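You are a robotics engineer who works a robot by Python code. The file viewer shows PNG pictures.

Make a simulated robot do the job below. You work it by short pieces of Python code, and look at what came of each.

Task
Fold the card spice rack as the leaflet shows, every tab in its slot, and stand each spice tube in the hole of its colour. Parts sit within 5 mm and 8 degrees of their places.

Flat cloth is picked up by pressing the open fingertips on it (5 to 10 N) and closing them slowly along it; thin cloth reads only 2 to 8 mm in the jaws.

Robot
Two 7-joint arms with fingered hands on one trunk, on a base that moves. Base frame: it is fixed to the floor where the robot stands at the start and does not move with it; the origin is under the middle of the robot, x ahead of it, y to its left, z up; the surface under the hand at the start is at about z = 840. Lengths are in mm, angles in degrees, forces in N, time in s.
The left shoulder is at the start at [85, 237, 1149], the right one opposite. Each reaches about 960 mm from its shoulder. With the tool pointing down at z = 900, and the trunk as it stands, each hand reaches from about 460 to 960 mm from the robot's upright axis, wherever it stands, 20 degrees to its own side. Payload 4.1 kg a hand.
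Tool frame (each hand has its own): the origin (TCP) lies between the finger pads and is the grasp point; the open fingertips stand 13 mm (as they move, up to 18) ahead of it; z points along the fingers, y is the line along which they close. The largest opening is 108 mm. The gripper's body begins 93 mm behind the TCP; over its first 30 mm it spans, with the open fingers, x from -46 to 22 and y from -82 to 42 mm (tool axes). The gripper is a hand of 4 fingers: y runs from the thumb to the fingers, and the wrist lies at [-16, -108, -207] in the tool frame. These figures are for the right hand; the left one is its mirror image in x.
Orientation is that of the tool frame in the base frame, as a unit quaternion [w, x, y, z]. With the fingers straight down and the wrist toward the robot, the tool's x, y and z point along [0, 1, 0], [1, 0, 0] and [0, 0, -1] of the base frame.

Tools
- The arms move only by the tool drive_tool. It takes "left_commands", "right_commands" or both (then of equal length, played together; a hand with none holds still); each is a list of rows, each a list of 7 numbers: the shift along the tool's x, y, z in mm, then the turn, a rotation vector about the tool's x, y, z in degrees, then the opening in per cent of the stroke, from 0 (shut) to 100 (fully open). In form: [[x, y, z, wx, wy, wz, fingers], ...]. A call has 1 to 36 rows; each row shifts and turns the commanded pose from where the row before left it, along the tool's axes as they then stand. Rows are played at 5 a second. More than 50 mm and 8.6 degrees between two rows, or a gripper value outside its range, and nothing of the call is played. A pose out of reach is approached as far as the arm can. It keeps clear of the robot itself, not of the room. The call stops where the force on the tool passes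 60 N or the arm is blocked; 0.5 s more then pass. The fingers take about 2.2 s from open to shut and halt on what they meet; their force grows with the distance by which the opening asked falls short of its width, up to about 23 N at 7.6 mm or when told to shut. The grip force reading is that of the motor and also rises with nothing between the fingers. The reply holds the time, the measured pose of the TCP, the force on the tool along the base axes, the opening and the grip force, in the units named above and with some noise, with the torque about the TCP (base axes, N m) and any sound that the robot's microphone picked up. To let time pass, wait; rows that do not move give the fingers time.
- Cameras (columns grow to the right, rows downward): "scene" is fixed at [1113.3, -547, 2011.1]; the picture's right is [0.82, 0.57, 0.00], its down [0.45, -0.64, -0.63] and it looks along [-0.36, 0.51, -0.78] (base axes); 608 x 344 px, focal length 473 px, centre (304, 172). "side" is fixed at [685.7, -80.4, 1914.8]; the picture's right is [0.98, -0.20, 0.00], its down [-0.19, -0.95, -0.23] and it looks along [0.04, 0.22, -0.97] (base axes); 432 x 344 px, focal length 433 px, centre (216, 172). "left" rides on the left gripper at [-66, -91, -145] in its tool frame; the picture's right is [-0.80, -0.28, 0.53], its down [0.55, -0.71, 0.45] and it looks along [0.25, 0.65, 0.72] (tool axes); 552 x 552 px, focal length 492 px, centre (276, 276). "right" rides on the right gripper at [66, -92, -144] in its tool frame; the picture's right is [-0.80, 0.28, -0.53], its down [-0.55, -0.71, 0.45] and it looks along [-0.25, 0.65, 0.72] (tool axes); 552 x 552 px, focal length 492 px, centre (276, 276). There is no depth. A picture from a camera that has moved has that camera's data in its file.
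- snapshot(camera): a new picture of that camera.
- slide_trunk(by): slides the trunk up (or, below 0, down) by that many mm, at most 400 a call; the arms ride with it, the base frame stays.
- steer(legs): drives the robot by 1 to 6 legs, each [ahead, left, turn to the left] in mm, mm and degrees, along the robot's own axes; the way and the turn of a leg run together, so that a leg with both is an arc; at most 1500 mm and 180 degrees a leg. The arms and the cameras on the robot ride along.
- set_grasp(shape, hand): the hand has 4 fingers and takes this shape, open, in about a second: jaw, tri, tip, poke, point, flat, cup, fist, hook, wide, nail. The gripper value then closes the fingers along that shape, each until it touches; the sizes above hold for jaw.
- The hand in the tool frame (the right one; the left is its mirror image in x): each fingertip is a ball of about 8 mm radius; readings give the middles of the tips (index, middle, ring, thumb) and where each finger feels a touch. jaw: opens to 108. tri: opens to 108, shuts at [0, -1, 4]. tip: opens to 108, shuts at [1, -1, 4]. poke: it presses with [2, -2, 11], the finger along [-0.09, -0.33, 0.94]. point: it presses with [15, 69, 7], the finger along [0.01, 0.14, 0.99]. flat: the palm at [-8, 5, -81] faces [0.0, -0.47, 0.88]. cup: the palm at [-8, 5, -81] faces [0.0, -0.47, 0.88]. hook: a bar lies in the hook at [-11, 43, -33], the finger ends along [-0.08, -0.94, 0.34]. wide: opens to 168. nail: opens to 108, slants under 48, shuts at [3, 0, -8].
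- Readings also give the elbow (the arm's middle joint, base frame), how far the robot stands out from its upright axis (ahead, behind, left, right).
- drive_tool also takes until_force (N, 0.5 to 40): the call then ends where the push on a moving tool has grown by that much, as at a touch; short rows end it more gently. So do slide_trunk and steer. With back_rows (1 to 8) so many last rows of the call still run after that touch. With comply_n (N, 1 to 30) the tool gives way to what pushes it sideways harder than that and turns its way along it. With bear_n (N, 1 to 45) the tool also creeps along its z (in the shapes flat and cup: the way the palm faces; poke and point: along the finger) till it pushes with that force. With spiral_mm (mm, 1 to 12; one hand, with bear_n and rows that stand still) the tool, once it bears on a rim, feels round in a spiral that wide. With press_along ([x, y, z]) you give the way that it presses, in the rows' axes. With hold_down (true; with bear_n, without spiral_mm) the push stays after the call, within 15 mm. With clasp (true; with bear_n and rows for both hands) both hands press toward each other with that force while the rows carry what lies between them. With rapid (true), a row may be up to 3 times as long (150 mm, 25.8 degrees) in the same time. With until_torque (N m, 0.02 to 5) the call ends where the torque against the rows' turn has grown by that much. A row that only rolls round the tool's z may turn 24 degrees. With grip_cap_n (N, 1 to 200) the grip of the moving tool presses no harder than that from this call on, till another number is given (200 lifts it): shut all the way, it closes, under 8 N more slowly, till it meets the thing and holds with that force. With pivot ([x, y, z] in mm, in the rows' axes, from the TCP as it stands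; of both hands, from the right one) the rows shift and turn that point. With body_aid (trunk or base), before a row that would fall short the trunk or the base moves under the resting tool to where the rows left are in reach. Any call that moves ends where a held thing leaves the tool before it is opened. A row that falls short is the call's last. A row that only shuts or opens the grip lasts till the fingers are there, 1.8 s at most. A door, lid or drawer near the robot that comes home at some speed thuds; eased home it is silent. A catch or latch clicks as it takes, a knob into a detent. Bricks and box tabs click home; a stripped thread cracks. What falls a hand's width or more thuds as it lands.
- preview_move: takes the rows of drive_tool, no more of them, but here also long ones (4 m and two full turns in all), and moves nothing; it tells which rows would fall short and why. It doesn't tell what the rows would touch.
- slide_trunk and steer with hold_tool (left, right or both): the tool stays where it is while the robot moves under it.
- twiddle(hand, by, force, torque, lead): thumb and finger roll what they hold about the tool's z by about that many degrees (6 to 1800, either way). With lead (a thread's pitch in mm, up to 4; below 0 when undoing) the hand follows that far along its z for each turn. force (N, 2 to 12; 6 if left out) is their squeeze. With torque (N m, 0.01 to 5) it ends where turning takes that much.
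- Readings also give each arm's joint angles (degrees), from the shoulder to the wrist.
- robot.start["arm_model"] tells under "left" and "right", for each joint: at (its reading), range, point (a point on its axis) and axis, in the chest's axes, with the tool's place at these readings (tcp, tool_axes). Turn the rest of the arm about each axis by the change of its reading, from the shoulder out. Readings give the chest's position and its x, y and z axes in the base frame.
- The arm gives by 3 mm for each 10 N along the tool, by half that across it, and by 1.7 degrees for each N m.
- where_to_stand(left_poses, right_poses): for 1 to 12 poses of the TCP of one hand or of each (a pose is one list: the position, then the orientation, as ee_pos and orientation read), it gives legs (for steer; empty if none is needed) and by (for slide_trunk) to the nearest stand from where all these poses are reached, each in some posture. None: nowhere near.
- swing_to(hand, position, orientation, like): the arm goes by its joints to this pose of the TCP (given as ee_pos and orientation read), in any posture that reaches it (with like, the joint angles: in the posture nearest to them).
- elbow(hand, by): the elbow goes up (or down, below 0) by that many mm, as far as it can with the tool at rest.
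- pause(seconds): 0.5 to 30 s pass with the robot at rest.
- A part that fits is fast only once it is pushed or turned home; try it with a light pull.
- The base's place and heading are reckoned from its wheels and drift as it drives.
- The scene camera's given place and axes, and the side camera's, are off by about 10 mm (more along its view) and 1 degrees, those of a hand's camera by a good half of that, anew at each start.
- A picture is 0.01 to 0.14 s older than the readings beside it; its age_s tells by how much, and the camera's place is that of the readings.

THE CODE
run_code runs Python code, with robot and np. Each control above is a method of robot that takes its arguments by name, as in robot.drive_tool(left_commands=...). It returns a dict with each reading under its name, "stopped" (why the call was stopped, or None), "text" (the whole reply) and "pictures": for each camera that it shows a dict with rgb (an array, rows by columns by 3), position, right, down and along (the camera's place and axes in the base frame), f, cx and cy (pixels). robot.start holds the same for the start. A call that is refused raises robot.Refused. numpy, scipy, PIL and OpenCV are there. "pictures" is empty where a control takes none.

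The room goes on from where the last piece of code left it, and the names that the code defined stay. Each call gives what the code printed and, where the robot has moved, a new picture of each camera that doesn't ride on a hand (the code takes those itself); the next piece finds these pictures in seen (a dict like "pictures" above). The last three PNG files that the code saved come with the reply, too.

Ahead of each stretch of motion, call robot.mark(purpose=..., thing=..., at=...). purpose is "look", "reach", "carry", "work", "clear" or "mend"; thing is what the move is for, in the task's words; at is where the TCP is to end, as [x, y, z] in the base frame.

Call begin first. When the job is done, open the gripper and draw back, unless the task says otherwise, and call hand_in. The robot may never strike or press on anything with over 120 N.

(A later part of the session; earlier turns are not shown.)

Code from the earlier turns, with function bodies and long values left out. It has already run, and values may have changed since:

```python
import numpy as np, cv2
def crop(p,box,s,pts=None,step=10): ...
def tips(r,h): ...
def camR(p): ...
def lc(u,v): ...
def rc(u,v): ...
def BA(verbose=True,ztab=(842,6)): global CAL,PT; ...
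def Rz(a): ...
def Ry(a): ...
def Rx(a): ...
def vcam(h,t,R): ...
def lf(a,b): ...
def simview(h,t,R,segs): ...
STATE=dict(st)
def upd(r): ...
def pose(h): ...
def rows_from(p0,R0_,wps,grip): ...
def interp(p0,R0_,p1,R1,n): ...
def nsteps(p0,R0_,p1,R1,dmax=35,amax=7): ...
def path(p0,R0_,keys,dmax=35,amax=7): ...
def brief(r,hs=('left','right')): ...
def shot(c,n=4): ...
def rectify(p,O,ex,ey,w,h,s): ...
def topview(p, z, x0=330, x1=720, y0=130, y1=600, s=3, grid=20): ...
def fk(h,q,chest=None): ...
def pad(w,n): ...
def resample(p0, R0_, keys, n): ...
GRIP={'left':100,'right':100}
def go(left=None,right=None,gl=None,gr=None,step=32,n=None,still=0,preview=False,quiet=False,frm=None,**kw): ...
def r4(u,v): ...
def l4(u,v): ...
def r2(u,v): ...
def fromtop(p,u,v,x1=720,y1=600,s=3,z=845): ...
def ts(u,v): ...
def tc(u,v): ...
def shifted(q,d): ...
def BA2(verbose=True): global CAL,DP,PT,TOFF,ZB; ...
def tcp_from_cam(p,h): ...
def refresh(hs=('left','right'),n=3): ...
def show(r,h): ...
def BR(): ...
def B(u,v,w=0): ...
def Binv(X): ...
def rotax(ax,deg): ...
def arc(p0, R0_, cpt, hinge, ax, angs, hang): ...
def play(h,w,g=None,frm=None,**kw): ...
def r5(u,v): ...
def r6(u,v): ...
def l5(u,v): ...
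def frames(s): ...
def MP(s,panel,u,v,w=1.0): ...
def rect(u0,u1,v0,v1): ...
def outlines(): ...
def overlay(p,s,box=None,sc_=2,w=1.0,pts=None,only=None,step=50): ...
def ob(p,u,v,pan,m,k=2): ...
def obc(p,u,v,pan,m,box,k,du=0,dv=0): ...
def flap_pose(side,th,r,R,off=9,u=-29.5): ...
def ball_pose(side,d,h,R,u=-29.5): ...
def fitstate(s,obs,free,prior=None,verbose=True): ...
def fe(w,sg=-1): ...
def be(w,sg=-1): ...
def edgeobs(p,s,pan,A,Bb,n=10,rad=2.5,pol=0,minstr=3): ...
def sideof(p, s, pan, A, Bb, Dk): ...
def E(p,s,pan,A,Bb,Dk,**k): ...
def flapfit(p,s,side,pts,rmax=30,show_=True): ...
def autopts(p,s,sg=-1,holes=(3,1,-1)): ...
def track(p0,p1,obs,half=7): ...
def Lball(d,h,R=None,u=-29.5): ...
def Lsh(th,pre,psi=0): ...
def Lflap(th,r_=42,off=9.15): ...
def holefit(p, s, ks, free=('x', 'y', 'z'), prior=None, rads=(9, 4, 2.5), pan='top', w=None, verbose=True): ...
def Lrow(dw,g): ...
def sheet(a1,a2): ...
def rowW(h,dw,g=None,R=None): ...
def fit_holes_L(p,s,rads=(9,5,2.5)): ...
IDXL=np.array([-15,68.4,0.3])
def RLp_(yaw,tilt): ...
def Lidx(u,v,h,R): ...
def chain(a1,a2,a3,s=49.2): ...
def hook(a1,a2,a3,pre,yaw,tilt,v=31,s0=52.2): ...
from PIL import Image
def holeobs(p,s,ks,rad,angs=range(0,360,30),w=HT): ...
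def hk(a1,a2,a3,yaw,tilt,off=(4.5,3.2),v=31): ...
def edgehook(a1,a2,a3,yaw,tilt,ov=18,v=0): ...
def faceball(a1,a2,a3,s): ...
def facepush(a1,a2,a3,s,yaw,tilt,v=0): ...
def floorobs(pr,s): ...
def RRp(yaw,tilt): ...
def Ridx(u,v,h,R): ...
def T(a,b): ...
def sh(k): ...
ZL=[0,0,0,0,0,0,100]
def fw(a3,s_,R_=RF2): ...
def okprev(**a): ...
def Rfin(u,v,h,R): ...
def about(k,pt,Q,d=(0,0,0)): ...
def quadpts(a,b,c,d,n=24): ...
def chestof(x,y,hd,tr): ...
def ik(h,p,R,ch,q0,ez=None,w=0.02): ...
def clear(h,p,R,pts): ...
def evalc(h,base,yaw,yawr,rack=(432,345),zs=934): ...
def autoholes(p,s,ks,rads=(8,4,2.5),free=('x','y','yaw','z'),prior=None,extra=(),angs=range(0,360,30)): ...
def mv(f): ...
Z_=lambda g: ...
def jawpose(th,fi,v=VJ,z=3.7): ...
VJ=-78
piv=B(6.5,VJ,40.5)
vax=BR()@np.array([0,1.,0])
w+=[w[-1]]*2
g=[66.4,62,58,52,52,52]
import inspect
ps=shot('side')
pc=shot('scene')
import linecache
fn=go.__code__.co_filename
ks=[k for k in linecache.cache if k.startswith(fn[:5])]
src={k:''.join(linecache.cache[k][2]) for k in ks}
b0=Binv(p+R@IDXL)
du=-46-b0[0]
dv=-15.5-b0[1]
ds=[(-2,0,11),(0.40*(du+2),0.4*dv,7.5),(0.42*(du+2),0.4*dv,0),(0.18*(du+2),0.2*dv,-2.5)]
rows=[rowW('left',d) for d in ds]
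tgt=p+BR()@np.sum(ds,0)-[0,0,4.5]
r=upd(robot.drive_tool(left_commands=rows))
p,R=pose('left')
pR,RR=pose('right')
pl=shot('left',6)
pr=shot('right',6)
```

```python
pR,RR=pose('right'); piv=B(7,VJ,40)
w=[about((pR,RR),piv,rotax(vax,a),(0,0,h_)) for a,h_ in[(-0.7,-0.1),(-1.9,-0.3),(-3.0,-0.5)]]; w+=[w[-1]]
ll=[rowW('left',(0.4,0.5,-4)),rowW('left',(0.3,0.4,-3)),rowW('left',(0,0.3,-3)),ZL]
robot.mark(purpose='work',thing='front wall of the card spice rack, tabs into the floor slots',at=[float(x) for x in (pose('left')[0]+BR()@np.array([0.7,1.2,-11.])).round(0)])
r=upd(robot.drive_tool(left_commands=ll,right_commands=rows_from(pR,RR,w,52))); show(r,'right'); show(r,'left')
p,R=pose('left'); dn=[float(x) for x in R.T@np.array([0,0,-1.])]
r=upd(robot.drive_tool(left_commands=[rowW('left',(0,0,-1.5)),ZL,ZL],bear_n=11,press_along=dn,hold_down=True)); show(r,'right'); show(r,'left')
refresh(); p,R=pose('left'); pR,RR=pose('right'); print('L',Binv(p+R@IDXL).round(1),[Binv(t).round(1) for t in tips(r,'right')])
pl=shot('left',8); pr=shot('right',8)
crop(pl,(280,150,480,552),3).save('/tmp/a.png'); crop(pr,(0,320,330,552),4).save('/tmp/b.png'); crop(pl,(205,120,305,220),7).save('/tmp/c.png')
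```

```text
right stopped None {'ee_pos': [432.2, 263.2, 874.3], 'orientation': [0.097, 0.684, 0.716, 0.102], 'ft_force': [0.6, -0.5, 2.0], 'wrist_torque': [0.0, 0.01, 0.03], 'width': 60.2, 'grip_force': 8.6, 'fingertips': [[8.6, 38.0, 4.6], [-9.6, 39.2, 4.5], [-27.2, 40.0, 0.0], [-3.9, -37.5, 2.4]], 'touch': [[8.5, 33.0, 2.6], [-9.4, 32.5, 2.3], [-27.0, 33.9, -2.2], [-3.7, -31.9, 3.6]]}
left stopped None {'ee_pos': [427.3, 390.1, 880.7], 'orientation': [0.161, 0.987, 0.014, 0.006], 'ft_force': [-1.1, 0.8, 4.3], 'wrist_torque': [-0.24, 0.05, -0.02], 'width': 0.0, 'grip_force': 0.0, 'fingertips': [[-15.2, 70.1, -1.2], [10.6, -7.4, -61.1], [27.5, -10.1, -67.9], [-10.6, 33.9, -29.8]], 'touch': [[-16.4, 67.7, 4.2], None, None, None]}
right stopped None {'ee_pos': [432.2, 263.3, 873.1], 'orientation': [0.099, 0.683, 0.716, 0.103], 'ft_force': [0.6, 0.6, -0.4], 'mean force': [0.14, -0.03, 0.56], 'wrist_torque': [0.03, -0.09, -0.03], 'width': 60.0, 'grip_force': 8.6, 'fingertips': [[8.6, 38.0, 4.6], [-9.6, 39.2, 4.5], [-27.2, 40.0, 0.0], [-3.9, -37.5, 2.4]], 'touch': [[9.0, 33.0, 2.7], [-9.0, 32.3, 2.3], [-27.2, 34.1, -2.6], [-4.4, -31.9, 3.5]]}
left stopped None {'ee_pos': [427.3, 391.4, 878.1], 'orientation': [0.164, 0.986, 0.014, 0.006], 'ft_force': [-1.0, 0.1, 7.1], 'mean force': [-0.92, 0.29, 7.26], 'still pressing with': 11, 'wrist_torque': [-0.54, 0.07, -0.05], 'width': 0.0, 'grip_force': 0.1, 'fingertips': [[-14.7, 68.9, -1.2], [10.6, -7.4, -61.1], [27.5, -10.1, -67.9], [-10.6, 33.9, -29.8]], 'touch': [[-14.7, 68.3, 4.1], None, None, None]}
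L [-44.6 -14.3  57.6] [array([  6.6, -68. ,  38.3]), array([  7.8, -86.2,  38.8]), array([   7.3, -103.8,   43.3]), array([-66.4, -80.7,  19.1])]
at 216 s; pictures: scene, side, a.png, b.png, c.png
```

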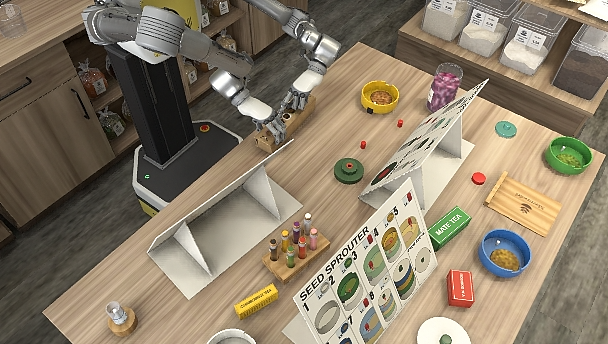

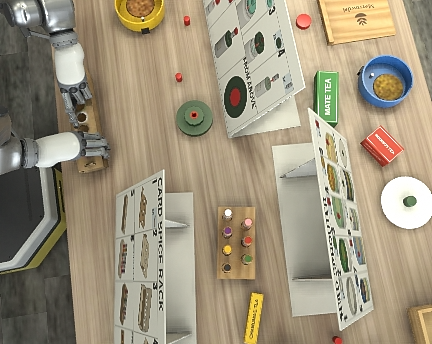

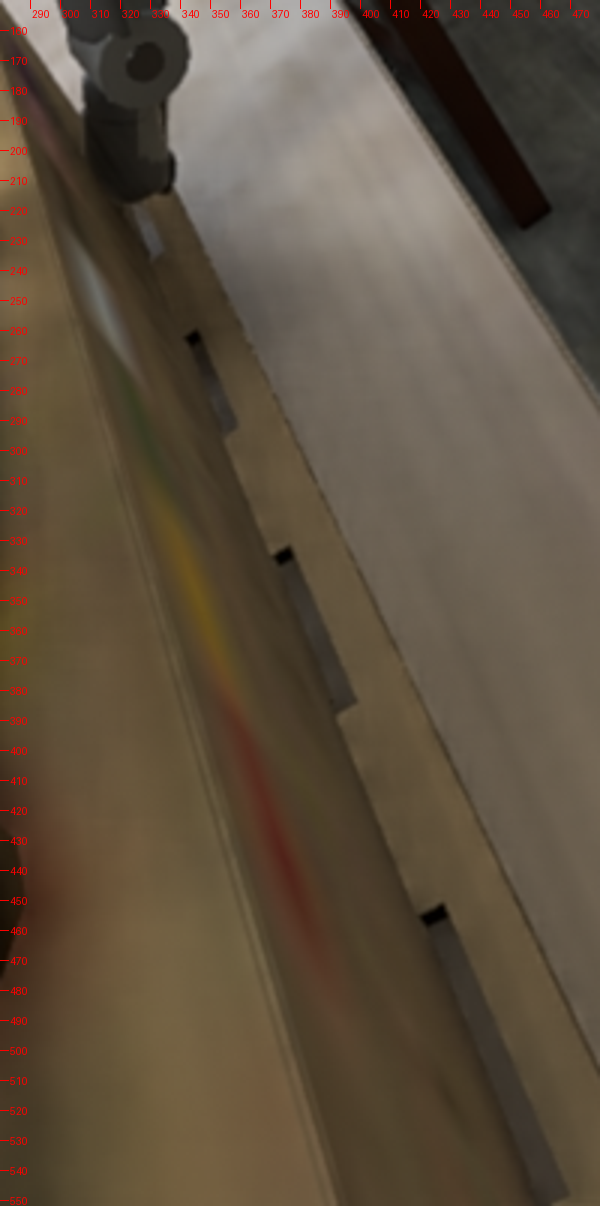

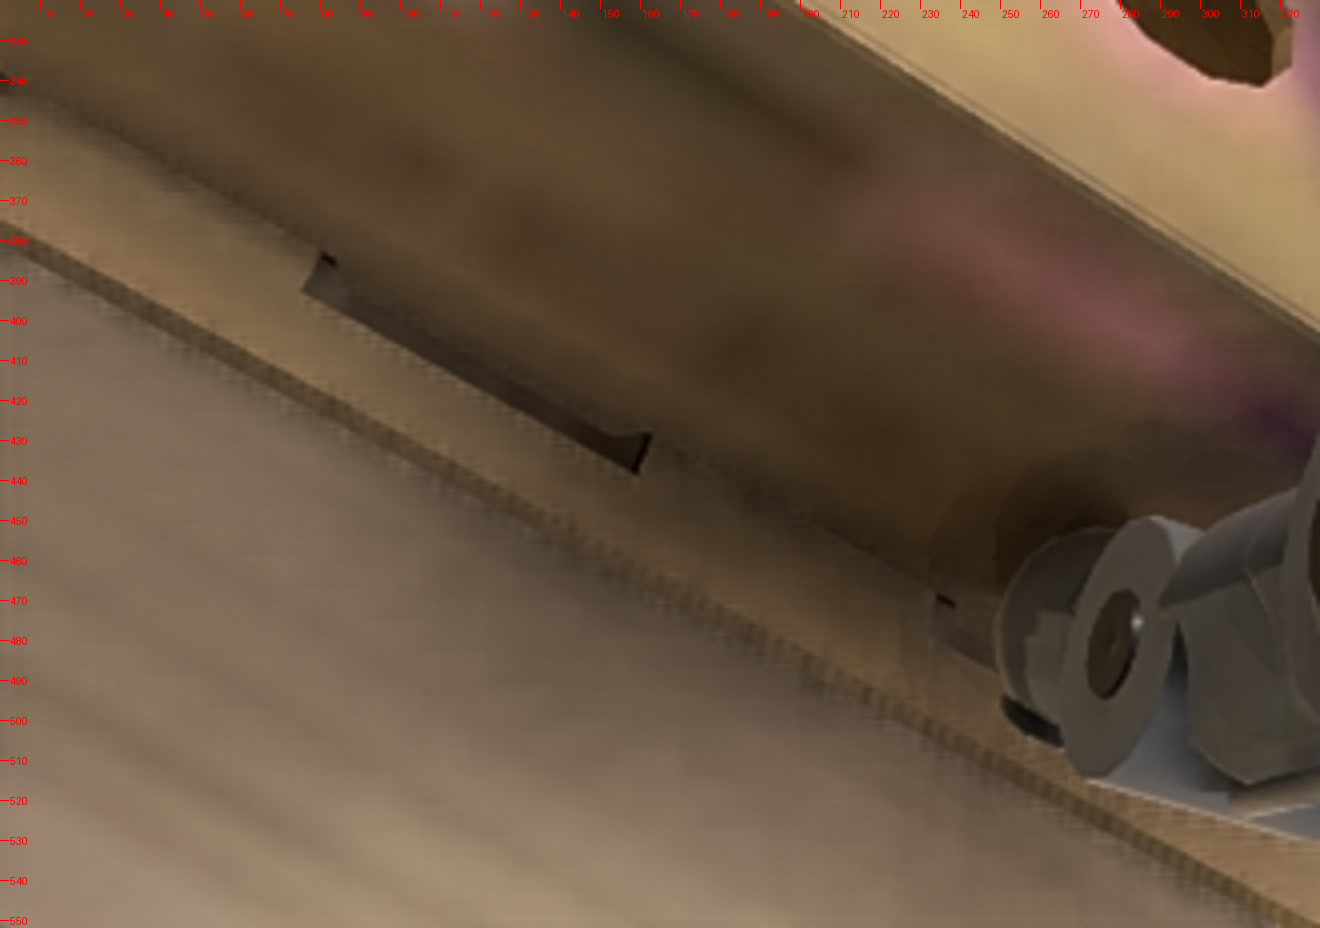

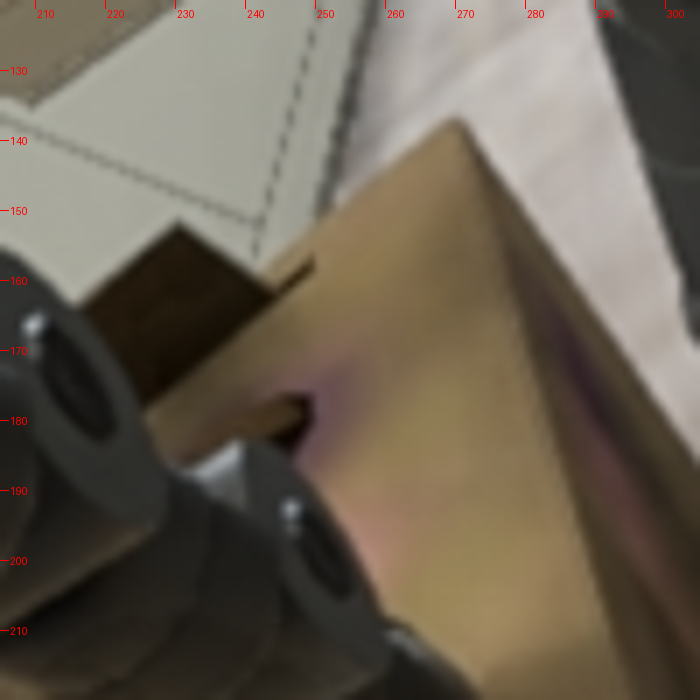

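```python
print(r['text'])
def enh(p,box,s,lo=None,hi=None):
    a=p['rgb'].astype(float); sub=a[box[1]:box[3],box[0]:box[2]]
    lo=np.percentile(sub,1) if lo is None else lo; hi=np.percentile(sub,99) if hi is None else hi
    q=dict(p); q['rgb']=(np.clip((a-lo)/(hi-lo),0,1)**0.8*255).astype(np.uint8); return crop(q,box,s)
pl=shot('left',16); pr=shot('right',16)
enh(pr,(40,350,190,460),9).save('/tmp/a.png'); enh(pl,(390,420,490,552),9).save('/tmp/b.png')
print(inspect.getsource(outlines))
for k in ks:
    if k in('code133','code134','code135','code136','code137','code139','code140'): print('####',k); print(src[k][:1200])
```

```text
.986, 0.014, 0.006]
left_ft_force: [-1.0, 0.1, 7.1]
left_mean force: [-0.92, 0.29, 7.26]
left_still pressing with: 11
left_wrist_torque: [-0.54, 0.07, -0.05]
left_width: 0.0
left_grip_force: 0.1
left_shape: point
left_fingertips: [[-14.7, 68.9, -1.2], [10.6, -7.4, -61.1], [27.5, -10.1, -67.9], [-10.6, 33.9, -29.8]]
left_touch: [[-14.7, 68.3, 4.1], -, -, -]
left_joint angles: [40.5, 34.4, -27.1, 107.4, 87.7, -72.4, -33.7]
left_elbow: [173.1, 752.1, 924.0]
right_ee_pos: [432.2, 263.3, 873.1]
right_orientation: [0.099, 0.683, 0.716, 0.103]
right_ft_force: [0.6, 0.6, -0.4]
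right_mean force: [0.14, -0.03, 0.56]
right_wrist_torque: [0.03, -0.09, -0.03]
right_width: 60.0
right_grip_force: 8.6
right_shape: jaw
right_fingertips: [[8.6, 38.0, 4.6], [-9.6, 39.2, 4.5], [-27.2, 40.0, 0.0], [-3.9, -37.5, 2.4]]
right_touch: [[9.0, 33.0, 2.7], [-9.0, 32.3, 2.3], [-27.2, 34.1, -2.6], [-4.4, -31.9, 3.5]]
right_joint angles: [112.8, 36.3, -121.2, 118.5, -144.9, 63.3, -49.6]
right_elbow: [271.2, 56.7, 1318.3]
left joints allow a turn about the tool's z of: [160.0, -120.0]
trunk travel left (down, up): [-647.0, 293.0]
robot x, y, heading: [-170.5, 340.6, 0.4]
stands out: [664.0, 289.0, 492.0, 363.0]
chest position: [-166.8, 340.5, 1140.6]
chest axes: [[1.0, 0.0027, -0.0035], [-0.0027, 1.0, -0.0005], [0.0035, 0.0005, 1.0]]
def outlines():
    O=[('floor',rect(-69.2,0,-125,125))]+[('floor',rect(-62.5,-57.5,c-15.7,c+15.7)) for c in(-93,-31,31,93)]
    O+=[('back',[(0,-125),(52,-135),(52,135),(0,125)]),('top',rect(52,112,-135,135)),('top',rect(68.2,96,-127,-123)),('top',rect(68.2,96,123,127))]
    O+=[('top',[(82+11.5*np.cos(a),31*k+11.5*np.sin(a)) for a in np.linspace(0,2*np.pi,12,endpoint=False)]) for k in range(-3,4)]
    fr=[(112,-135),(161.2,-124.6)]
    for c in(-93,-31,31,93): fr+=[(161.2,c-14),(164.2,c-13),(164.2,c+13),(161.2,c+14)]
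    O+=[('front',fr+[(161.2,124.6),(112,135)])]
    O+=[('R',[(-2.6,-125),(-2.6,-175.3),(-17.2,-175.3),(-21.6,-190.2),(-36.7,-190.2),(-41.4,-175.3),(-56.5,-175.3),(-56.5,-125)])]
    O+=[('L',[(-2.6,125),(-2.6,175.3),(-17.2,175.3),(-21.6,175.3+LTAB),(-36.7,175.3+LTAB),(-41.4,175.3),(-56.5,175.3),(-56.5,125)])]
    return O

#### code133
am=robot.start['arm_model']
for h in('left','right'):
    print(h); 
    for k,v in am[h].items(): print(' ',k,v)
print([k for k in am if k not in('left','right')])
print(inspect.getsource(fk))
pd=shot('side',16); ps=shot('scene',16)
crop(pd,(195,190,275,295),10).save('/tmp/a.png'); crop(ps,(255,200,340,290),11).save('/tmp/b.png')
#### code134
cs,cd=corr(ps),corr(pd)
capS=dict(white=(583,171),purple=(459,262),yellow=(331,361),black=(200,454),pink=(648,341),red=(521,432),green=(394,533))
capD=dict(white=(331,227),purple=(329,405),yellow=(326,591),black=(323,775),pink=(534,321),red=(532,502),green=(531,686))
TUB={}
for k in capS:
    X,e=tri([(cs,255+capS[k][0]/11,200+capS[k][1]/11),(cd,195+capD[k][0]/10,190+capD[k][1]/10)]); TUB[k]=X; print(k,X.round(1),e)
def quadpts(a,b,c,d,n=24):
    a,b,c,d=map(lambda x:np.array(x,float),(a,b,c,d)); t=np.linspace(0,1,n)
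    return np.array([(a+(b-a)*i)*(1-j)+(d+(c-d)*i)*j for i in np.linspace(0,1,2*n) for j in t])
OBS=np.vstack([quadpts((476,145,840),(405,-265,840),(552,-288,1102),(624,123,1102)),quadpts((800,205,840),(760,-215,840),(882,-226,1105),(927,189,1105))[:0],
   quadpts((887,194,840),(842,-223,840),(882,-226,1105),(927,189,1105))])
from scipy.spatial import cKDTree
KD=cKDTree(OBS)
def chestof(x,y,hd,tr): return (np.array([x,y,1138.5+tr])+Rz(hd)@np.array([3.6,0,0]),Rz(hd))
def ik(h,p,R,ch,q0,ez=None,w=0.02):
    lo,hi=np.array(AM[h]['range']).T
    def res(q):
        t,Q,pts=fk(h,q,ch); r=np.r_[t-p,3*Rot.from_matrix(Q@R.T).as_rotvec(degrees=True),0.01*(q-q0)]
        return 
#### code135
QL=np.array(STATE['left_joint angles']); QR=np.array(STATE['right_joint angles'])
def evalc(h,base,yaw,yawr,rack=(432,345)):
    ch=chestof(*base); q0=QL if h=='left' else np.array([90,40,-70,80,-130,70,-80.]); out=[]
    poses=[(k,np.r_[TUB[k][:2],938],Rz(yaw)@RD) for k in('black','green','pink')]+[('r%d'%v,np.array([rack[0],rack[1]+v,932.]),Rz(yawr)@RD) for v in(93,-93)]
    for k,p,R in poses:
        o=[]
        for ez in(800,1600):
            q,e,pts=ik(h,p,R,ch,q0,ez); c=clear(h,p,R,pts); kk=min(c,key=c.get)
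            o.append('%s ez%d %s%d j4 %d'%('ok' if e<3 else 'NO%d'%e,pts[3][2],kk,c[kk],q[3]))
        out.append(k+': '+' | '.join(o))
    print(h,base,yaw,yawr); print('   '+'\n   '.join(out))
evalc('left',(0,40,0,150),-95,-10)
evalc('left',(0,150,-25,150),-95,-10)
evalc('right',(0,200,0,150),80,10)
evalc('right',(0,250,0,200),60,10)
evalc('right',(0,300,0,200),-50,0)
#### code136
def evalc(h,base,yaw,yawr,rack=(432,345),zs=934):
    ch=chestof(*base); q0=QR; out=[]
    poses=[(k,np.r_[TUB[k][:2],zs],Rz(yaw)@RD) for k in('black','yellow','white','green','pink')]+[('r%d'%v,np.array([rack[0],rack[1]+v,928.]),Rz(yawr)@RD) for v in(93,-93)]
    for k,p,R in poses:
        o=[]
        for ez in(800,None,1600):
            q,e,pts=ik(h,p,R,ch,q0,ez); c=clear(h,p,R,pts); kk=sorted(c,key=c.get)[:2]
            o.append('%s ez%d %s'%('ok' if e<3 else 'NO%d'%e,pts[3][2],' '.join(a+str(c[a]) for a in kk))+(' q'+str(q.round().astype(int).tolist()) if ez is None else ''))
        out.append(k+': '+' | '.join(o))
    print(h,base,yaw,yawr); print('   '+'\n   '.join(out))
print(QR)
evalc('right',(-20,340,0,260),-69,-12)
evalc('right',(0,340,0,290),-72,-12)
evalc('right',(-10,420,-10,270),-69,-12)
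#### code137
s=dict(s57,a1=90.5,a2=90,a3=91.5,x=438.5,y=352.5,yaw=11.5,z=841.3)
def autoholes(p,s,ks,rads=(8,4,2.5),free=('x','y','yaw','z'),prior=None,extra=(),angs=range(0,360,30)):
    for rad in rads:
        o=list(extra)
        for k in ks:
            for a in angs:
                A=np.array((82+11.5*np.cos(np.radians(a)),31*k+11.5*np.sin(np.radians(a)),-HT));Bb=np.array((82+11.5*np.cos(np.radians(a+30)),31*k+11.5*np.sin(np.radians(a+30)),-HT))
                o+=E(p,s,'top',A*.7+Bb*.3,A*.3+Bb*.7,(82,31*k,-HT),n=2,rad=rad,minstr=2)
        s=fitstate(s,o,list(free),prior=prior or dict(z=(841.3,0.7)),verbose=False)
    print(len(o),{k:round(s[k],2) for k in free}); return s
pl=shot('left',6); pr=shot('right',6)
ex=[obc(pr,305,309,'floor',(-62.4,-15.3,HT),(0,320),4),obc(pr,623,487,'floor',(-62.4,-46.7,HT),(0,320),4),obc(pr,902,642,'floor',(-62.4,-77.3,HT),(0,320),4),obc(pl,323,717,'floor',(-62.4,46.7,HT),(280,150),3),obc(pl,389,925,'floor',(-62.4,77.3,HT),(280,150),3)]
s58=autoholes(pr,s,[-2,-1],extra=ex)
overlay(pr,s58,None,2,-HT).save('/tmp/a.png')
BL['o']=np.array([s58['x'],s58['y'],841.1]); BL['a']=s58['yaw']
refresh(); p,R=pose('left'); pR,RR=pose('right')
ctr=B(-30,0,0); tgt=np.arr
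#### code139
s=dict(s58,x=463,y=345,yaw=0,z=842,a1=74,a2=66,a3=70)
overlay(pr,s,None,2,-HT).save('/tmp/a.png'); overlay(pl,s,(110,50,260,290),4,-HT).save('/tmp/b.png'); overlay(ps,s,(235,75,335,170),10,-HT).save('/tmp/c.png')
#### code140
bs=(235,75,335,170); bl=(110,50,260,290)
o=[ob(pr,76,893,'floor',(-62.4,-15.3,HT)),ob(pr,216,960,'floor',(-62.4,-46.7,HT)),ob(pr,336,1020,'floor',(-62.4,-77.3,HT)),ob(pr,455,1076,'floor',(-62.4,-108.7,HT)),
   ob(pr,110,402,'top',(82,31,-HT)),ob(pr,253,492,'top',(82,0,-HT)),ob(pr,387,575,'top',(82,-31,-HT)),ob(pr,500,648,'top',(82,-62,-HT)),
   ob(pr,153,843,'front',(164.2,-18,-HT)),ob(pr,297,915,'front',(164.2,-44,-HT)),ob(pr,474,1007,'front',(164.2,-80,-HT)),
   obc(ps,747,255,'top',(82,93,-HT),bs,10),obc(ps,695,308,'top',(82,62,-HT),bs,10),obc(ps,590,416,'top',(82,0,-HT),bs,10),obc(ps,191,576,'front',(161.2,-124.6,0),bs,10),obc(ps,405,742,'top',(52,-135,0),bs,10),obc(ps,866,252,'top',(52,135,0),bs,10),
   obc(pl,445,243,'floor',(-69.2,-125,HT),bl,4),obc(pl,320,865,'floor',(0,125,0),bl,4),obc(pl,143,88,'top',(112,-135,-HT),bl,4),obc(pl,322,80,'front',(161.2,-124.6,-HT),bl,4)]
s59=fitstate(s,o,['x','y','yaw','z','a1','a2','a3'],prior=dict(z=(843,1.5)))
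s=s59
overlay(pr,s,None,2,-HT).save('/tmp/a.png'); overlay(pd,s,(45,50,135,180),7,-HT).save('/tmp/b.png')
at 216 s; pictures: a.png, b.png
```

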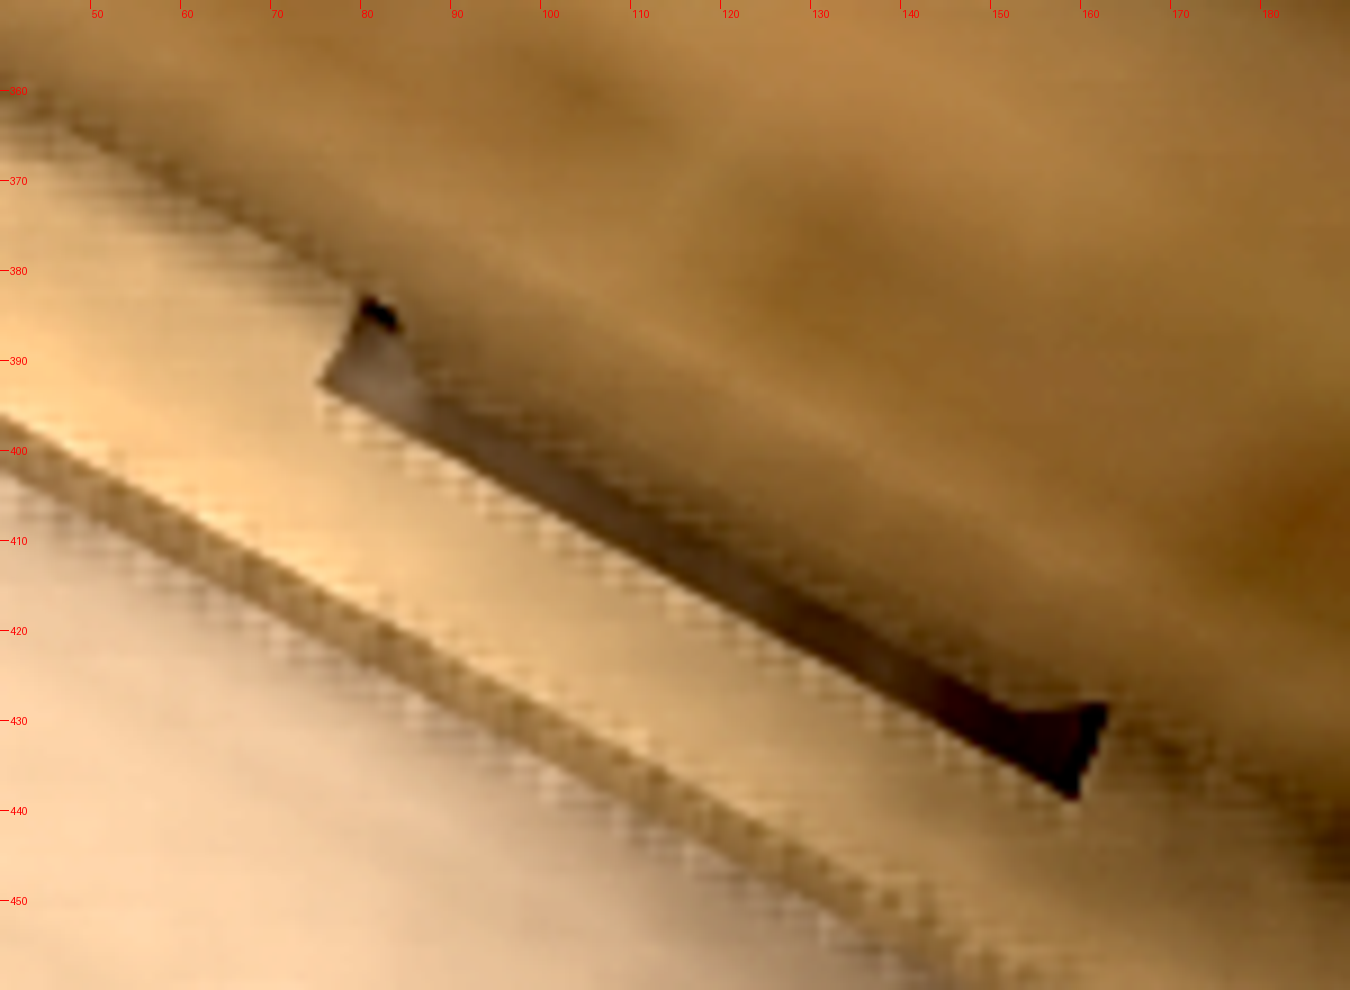

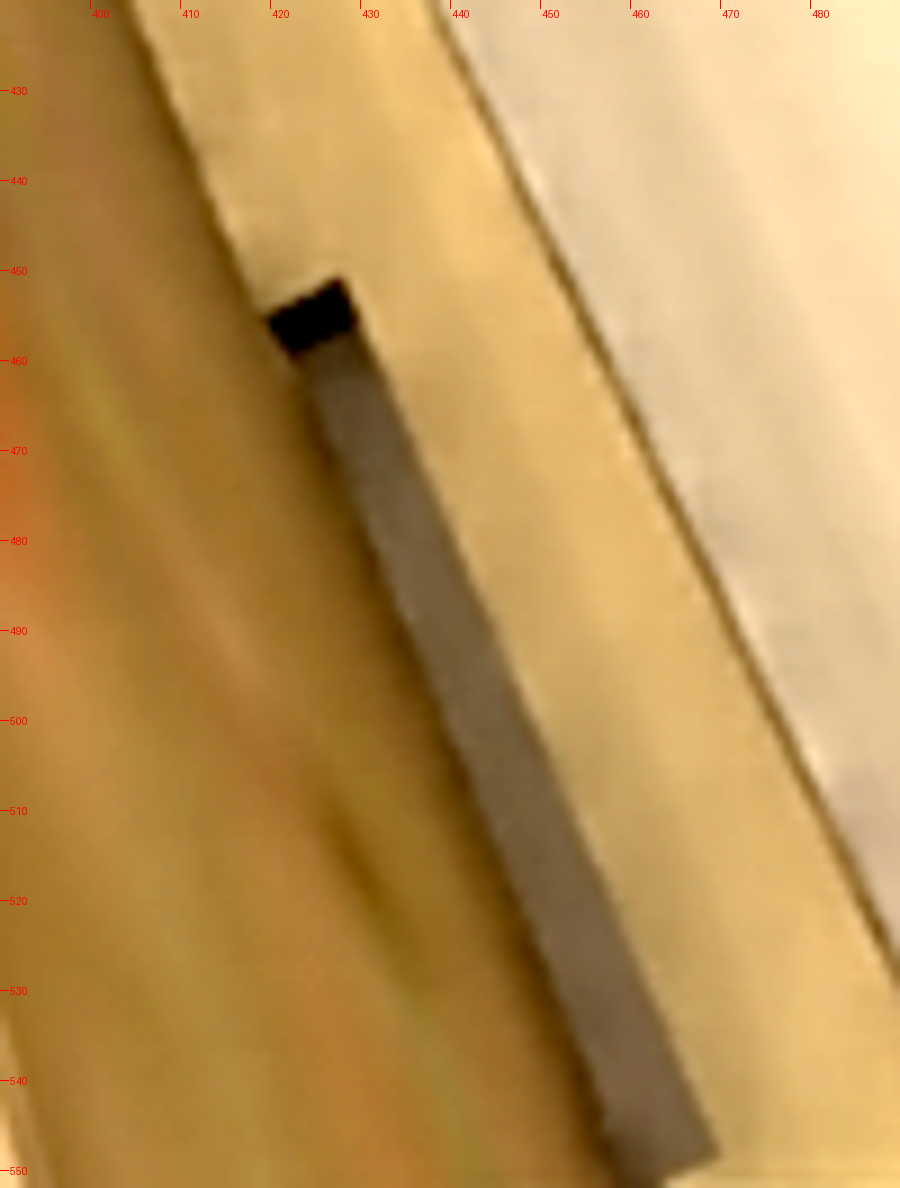

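```python
Z_=lambda g:[0,0,0,0,0,0,g]
pR,RR=pose('right')
robot.mark(purpose='clear',thing='card spice rack',at=[float(x) for x in pR.round(0)])
r=upd(robot.drive_tool(right_commands=[Z_(52),Z_(52),Z_(56),Z_(59),Z_(62),Z_(66),Z_(71),Z_(76)])); GRIP['right']=76; show(r,'right'); show(r,'left')
refresh(); p,R=pose('left'); pR,RR=pose('right'); print('L',Binv(p+R@IDXL).round(1),[Binv(t).round(1) for t in tips(r,'right')])
pl=shot('left',12); pr=shot('right',12)
enh(pr,(40,350,190,460),9).save('/tmp/a.png'); crop(pl,(200,100,500,552),3).save('/tmp/b.png'); crop(pr,(0,0,552,552),2).save('/tmp/c.png')
```

```text
right stopped None {'ee_pos': [432.2, 263.7, 873.3], 'orientation': [0.098, 0.684, 0.716, 0.101], 'ft_force': [0.1, -0.9, -0.3], 'mean force': [0.05, -0.03, 0.1], 'wrist_torque': [0.02, 0.02, -0.01], 'width': 81.3, 'grip_force': 0.1, 'fingertips': [[9.6, 48.4, 3.9], [-9.9, 49.3, 4.2], [-28.1, 48.8, -0.1], [-4.7, -47.7, 3.3]]}
  !! heard: click, click, click, click
left stopped None {'ee_pos': [428.4, 390.1, 878.7], 'orientation': [0.167, 0.986, 0.014, 0.006], 'ft_force': [-1.3, -0.5, 10.6], 'mean force': [-1.34, -0.51, 10.08], 'still pressing with': 11, 'wrist_torque': [-0.76, 0.14, -0.1], 'width': 0.0, 'grip_force': 0.0, 'fingertips': [[-15.2, 68.3, -0.3], [10.6, -7.4, -61.1], [27.5, -10.1, -67.9], [-10.6, 33.9, -29.8]], 'touch': [[-14.7, 66.8, 4.8], None, None, None]}
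  !! heard: click, click, click, click
L [-46.8 -15.4  58.7] [array([ 16.5, -66.7,  41.9]), array([ 17.4, -86.2,  41.9]), array([  15.8, -104.3,   46. ]), array([-76. , -81.1,  15.8])]
at 218 s; pictures: scene, side, a.png, b.png, c.png
```

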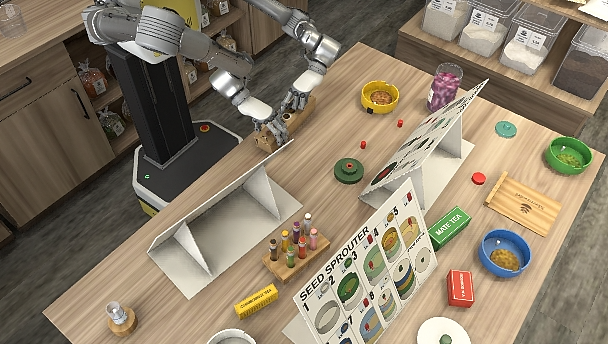

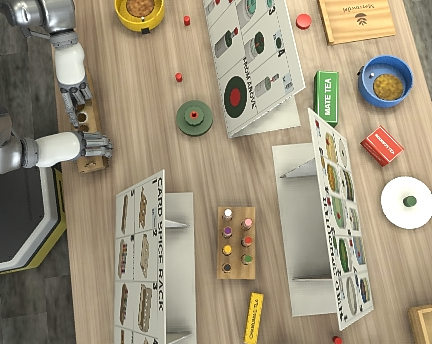

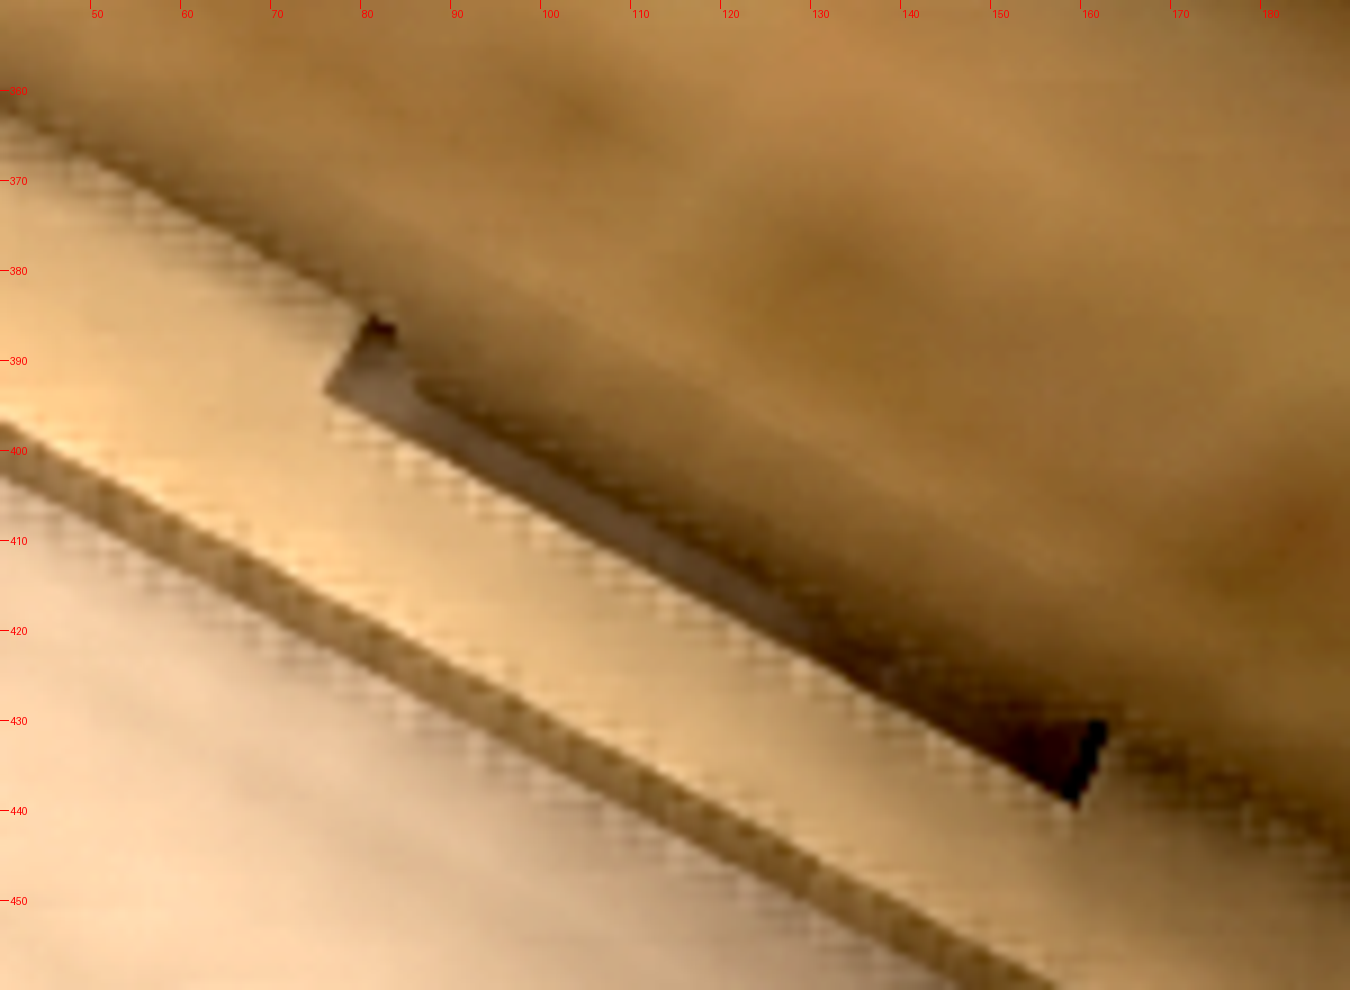

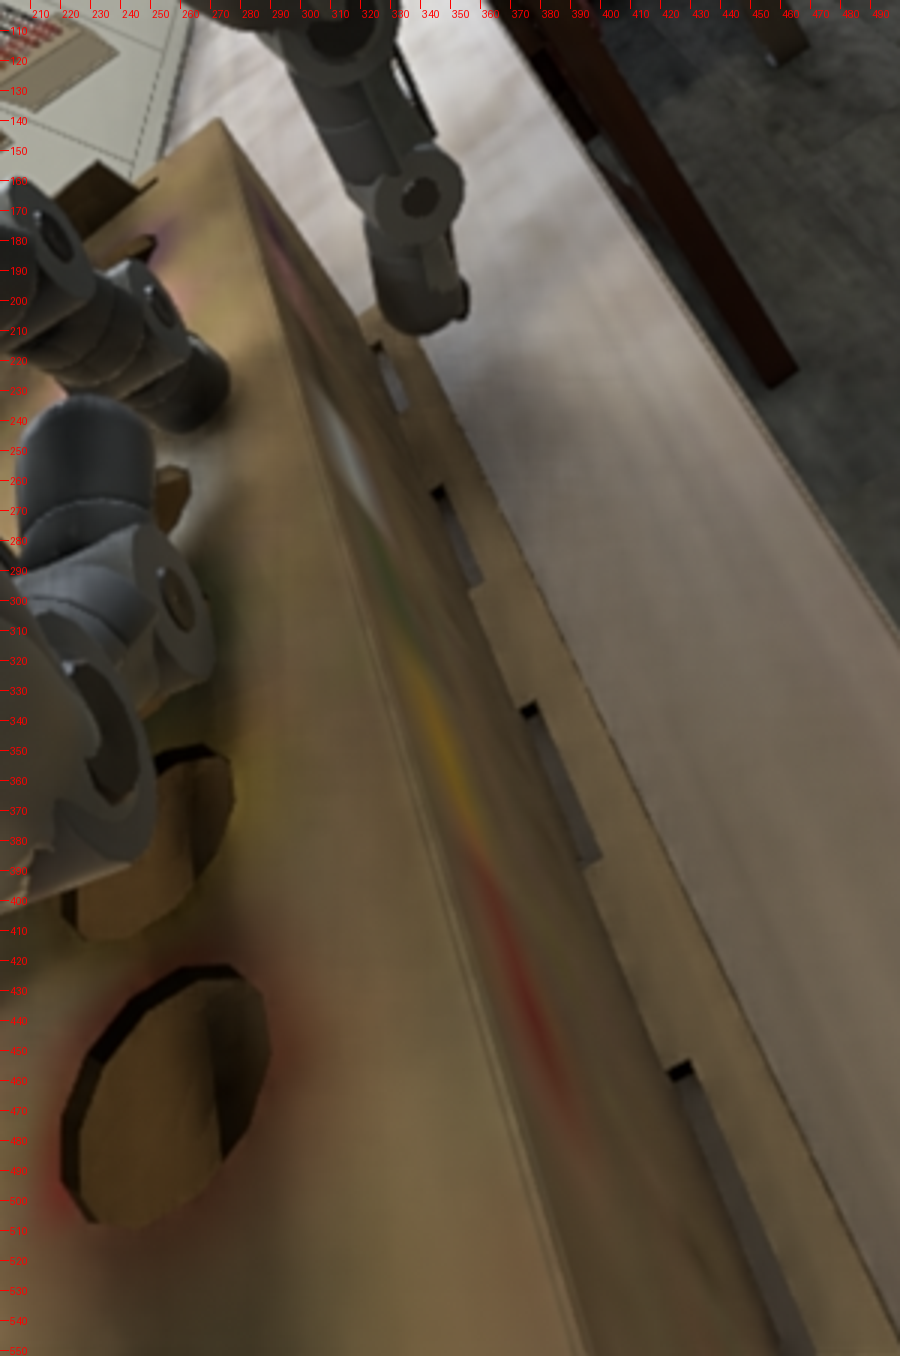

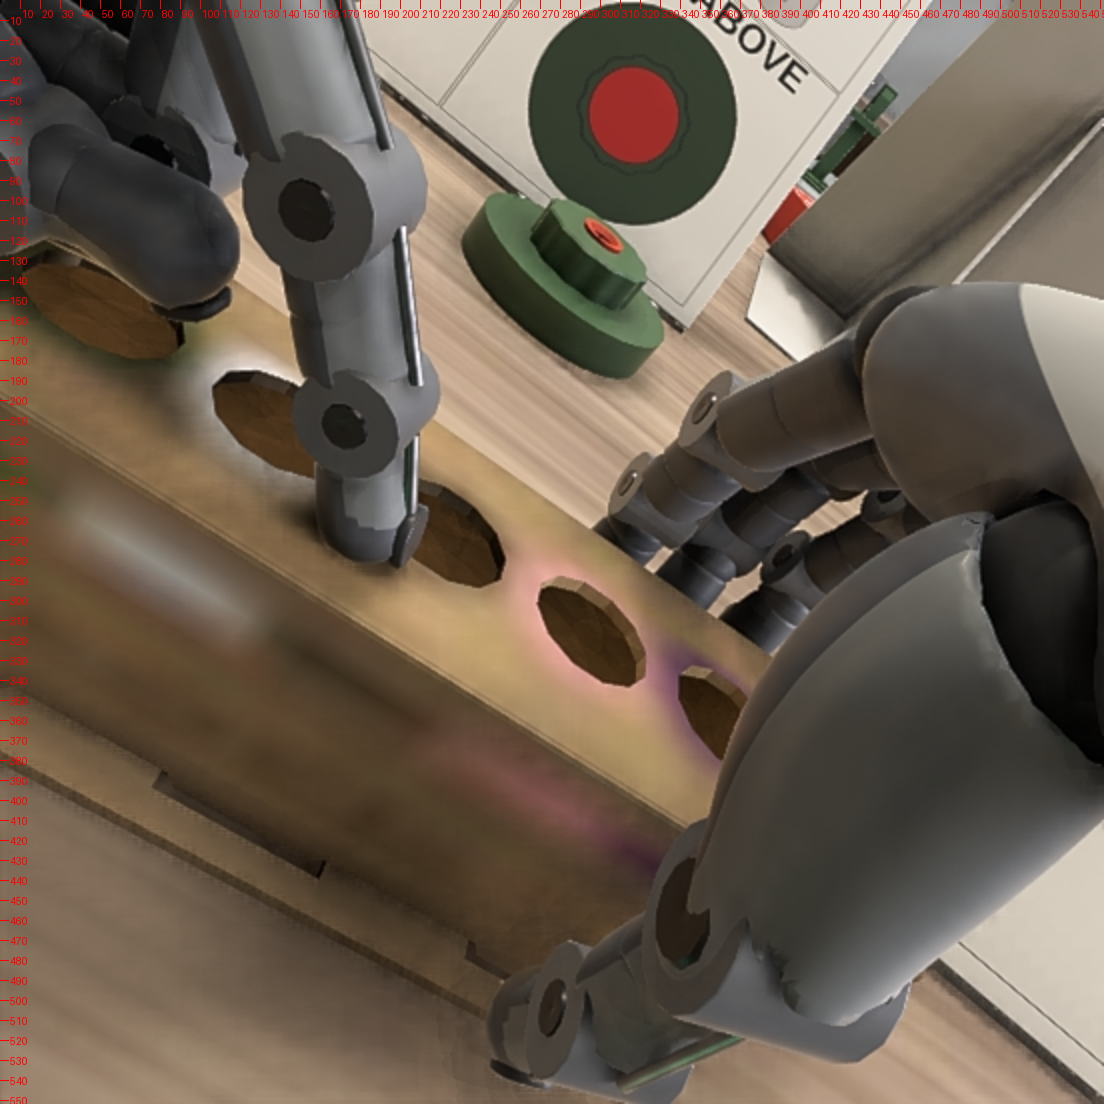

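```python
p,R=pose('left')
robot.mark(purpose='clear',thing='card spice rack',at=[float(x) for x in (p+[0,0,8]).round(0)])
rows=[rowW('left',(0,0,d)) for d in(1.2,1.2,1.2,1.2,1.2,1.2,1.5,2,3)]
r=upd(robot.drive_tool(left_commands=rows)); show(r,'left'); show(r,'right')
refresh(); p,R=pose('left'); pR,RR=pose('right'); print('L',Binv(p+R@IDXL).round(1),[Binv(t).round(1) for t in tips(r,'right')])
pl=shot('left',12); pr=shot('right',12)
enh(pr,(40,350,190,460),9).save('/tmp/a.png'); crop(pl,(200,100,500,552),3).save('/tmp/b.png'); crop(pr,(0,0,552,552),2).save('/tmp/c.png')
```

```text
left stopped None {'ee_pos': [427.7, 390.2, 884.8], 'orientation': [0.156, 0.988, 0.017, 0.005], 'ft_force': [0.4, -0.4, 0.0], 'wrist_torque': [-0.03, -0.02, 0.04], 'width': 103.8, 'grip_force': 0.1, 'fingertips': [[-15.9, 62.3, 2.3], [10.6, -7.4, -61.1], [27.5, -10.1, -67.9], [-10.6, 33.9, -29.8]]}
right stopped None {'ee_pos': [432.7, 263.8, 873.2], 'orientation': [0.098, 0.684, 0.716, 0.101], 'ft_force': [0.1, -0.1, 1.2], 'wrist_torque': [-0.02, 0.01, -0.02], 'width': 81.4, 'grip_force': 0.0, 'fingertips': [[9.6, 48.4, 3.9], [-9.2, 48.7, 3.8], [-28.1, 48.8, -0.1], [-4.7, -47.7, 3.3]]}
L [-45.3 -16.2  64.7] [array([ 17. , -66.6,  41.8]), array([ 17.3, -85.4,  42. ]), array([  16.3, -104.3,   45.9]), array([-75.5, -81. ,  15.7])]
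at 221 s; pictures: scene, side, a.png, b.png, c.png
```

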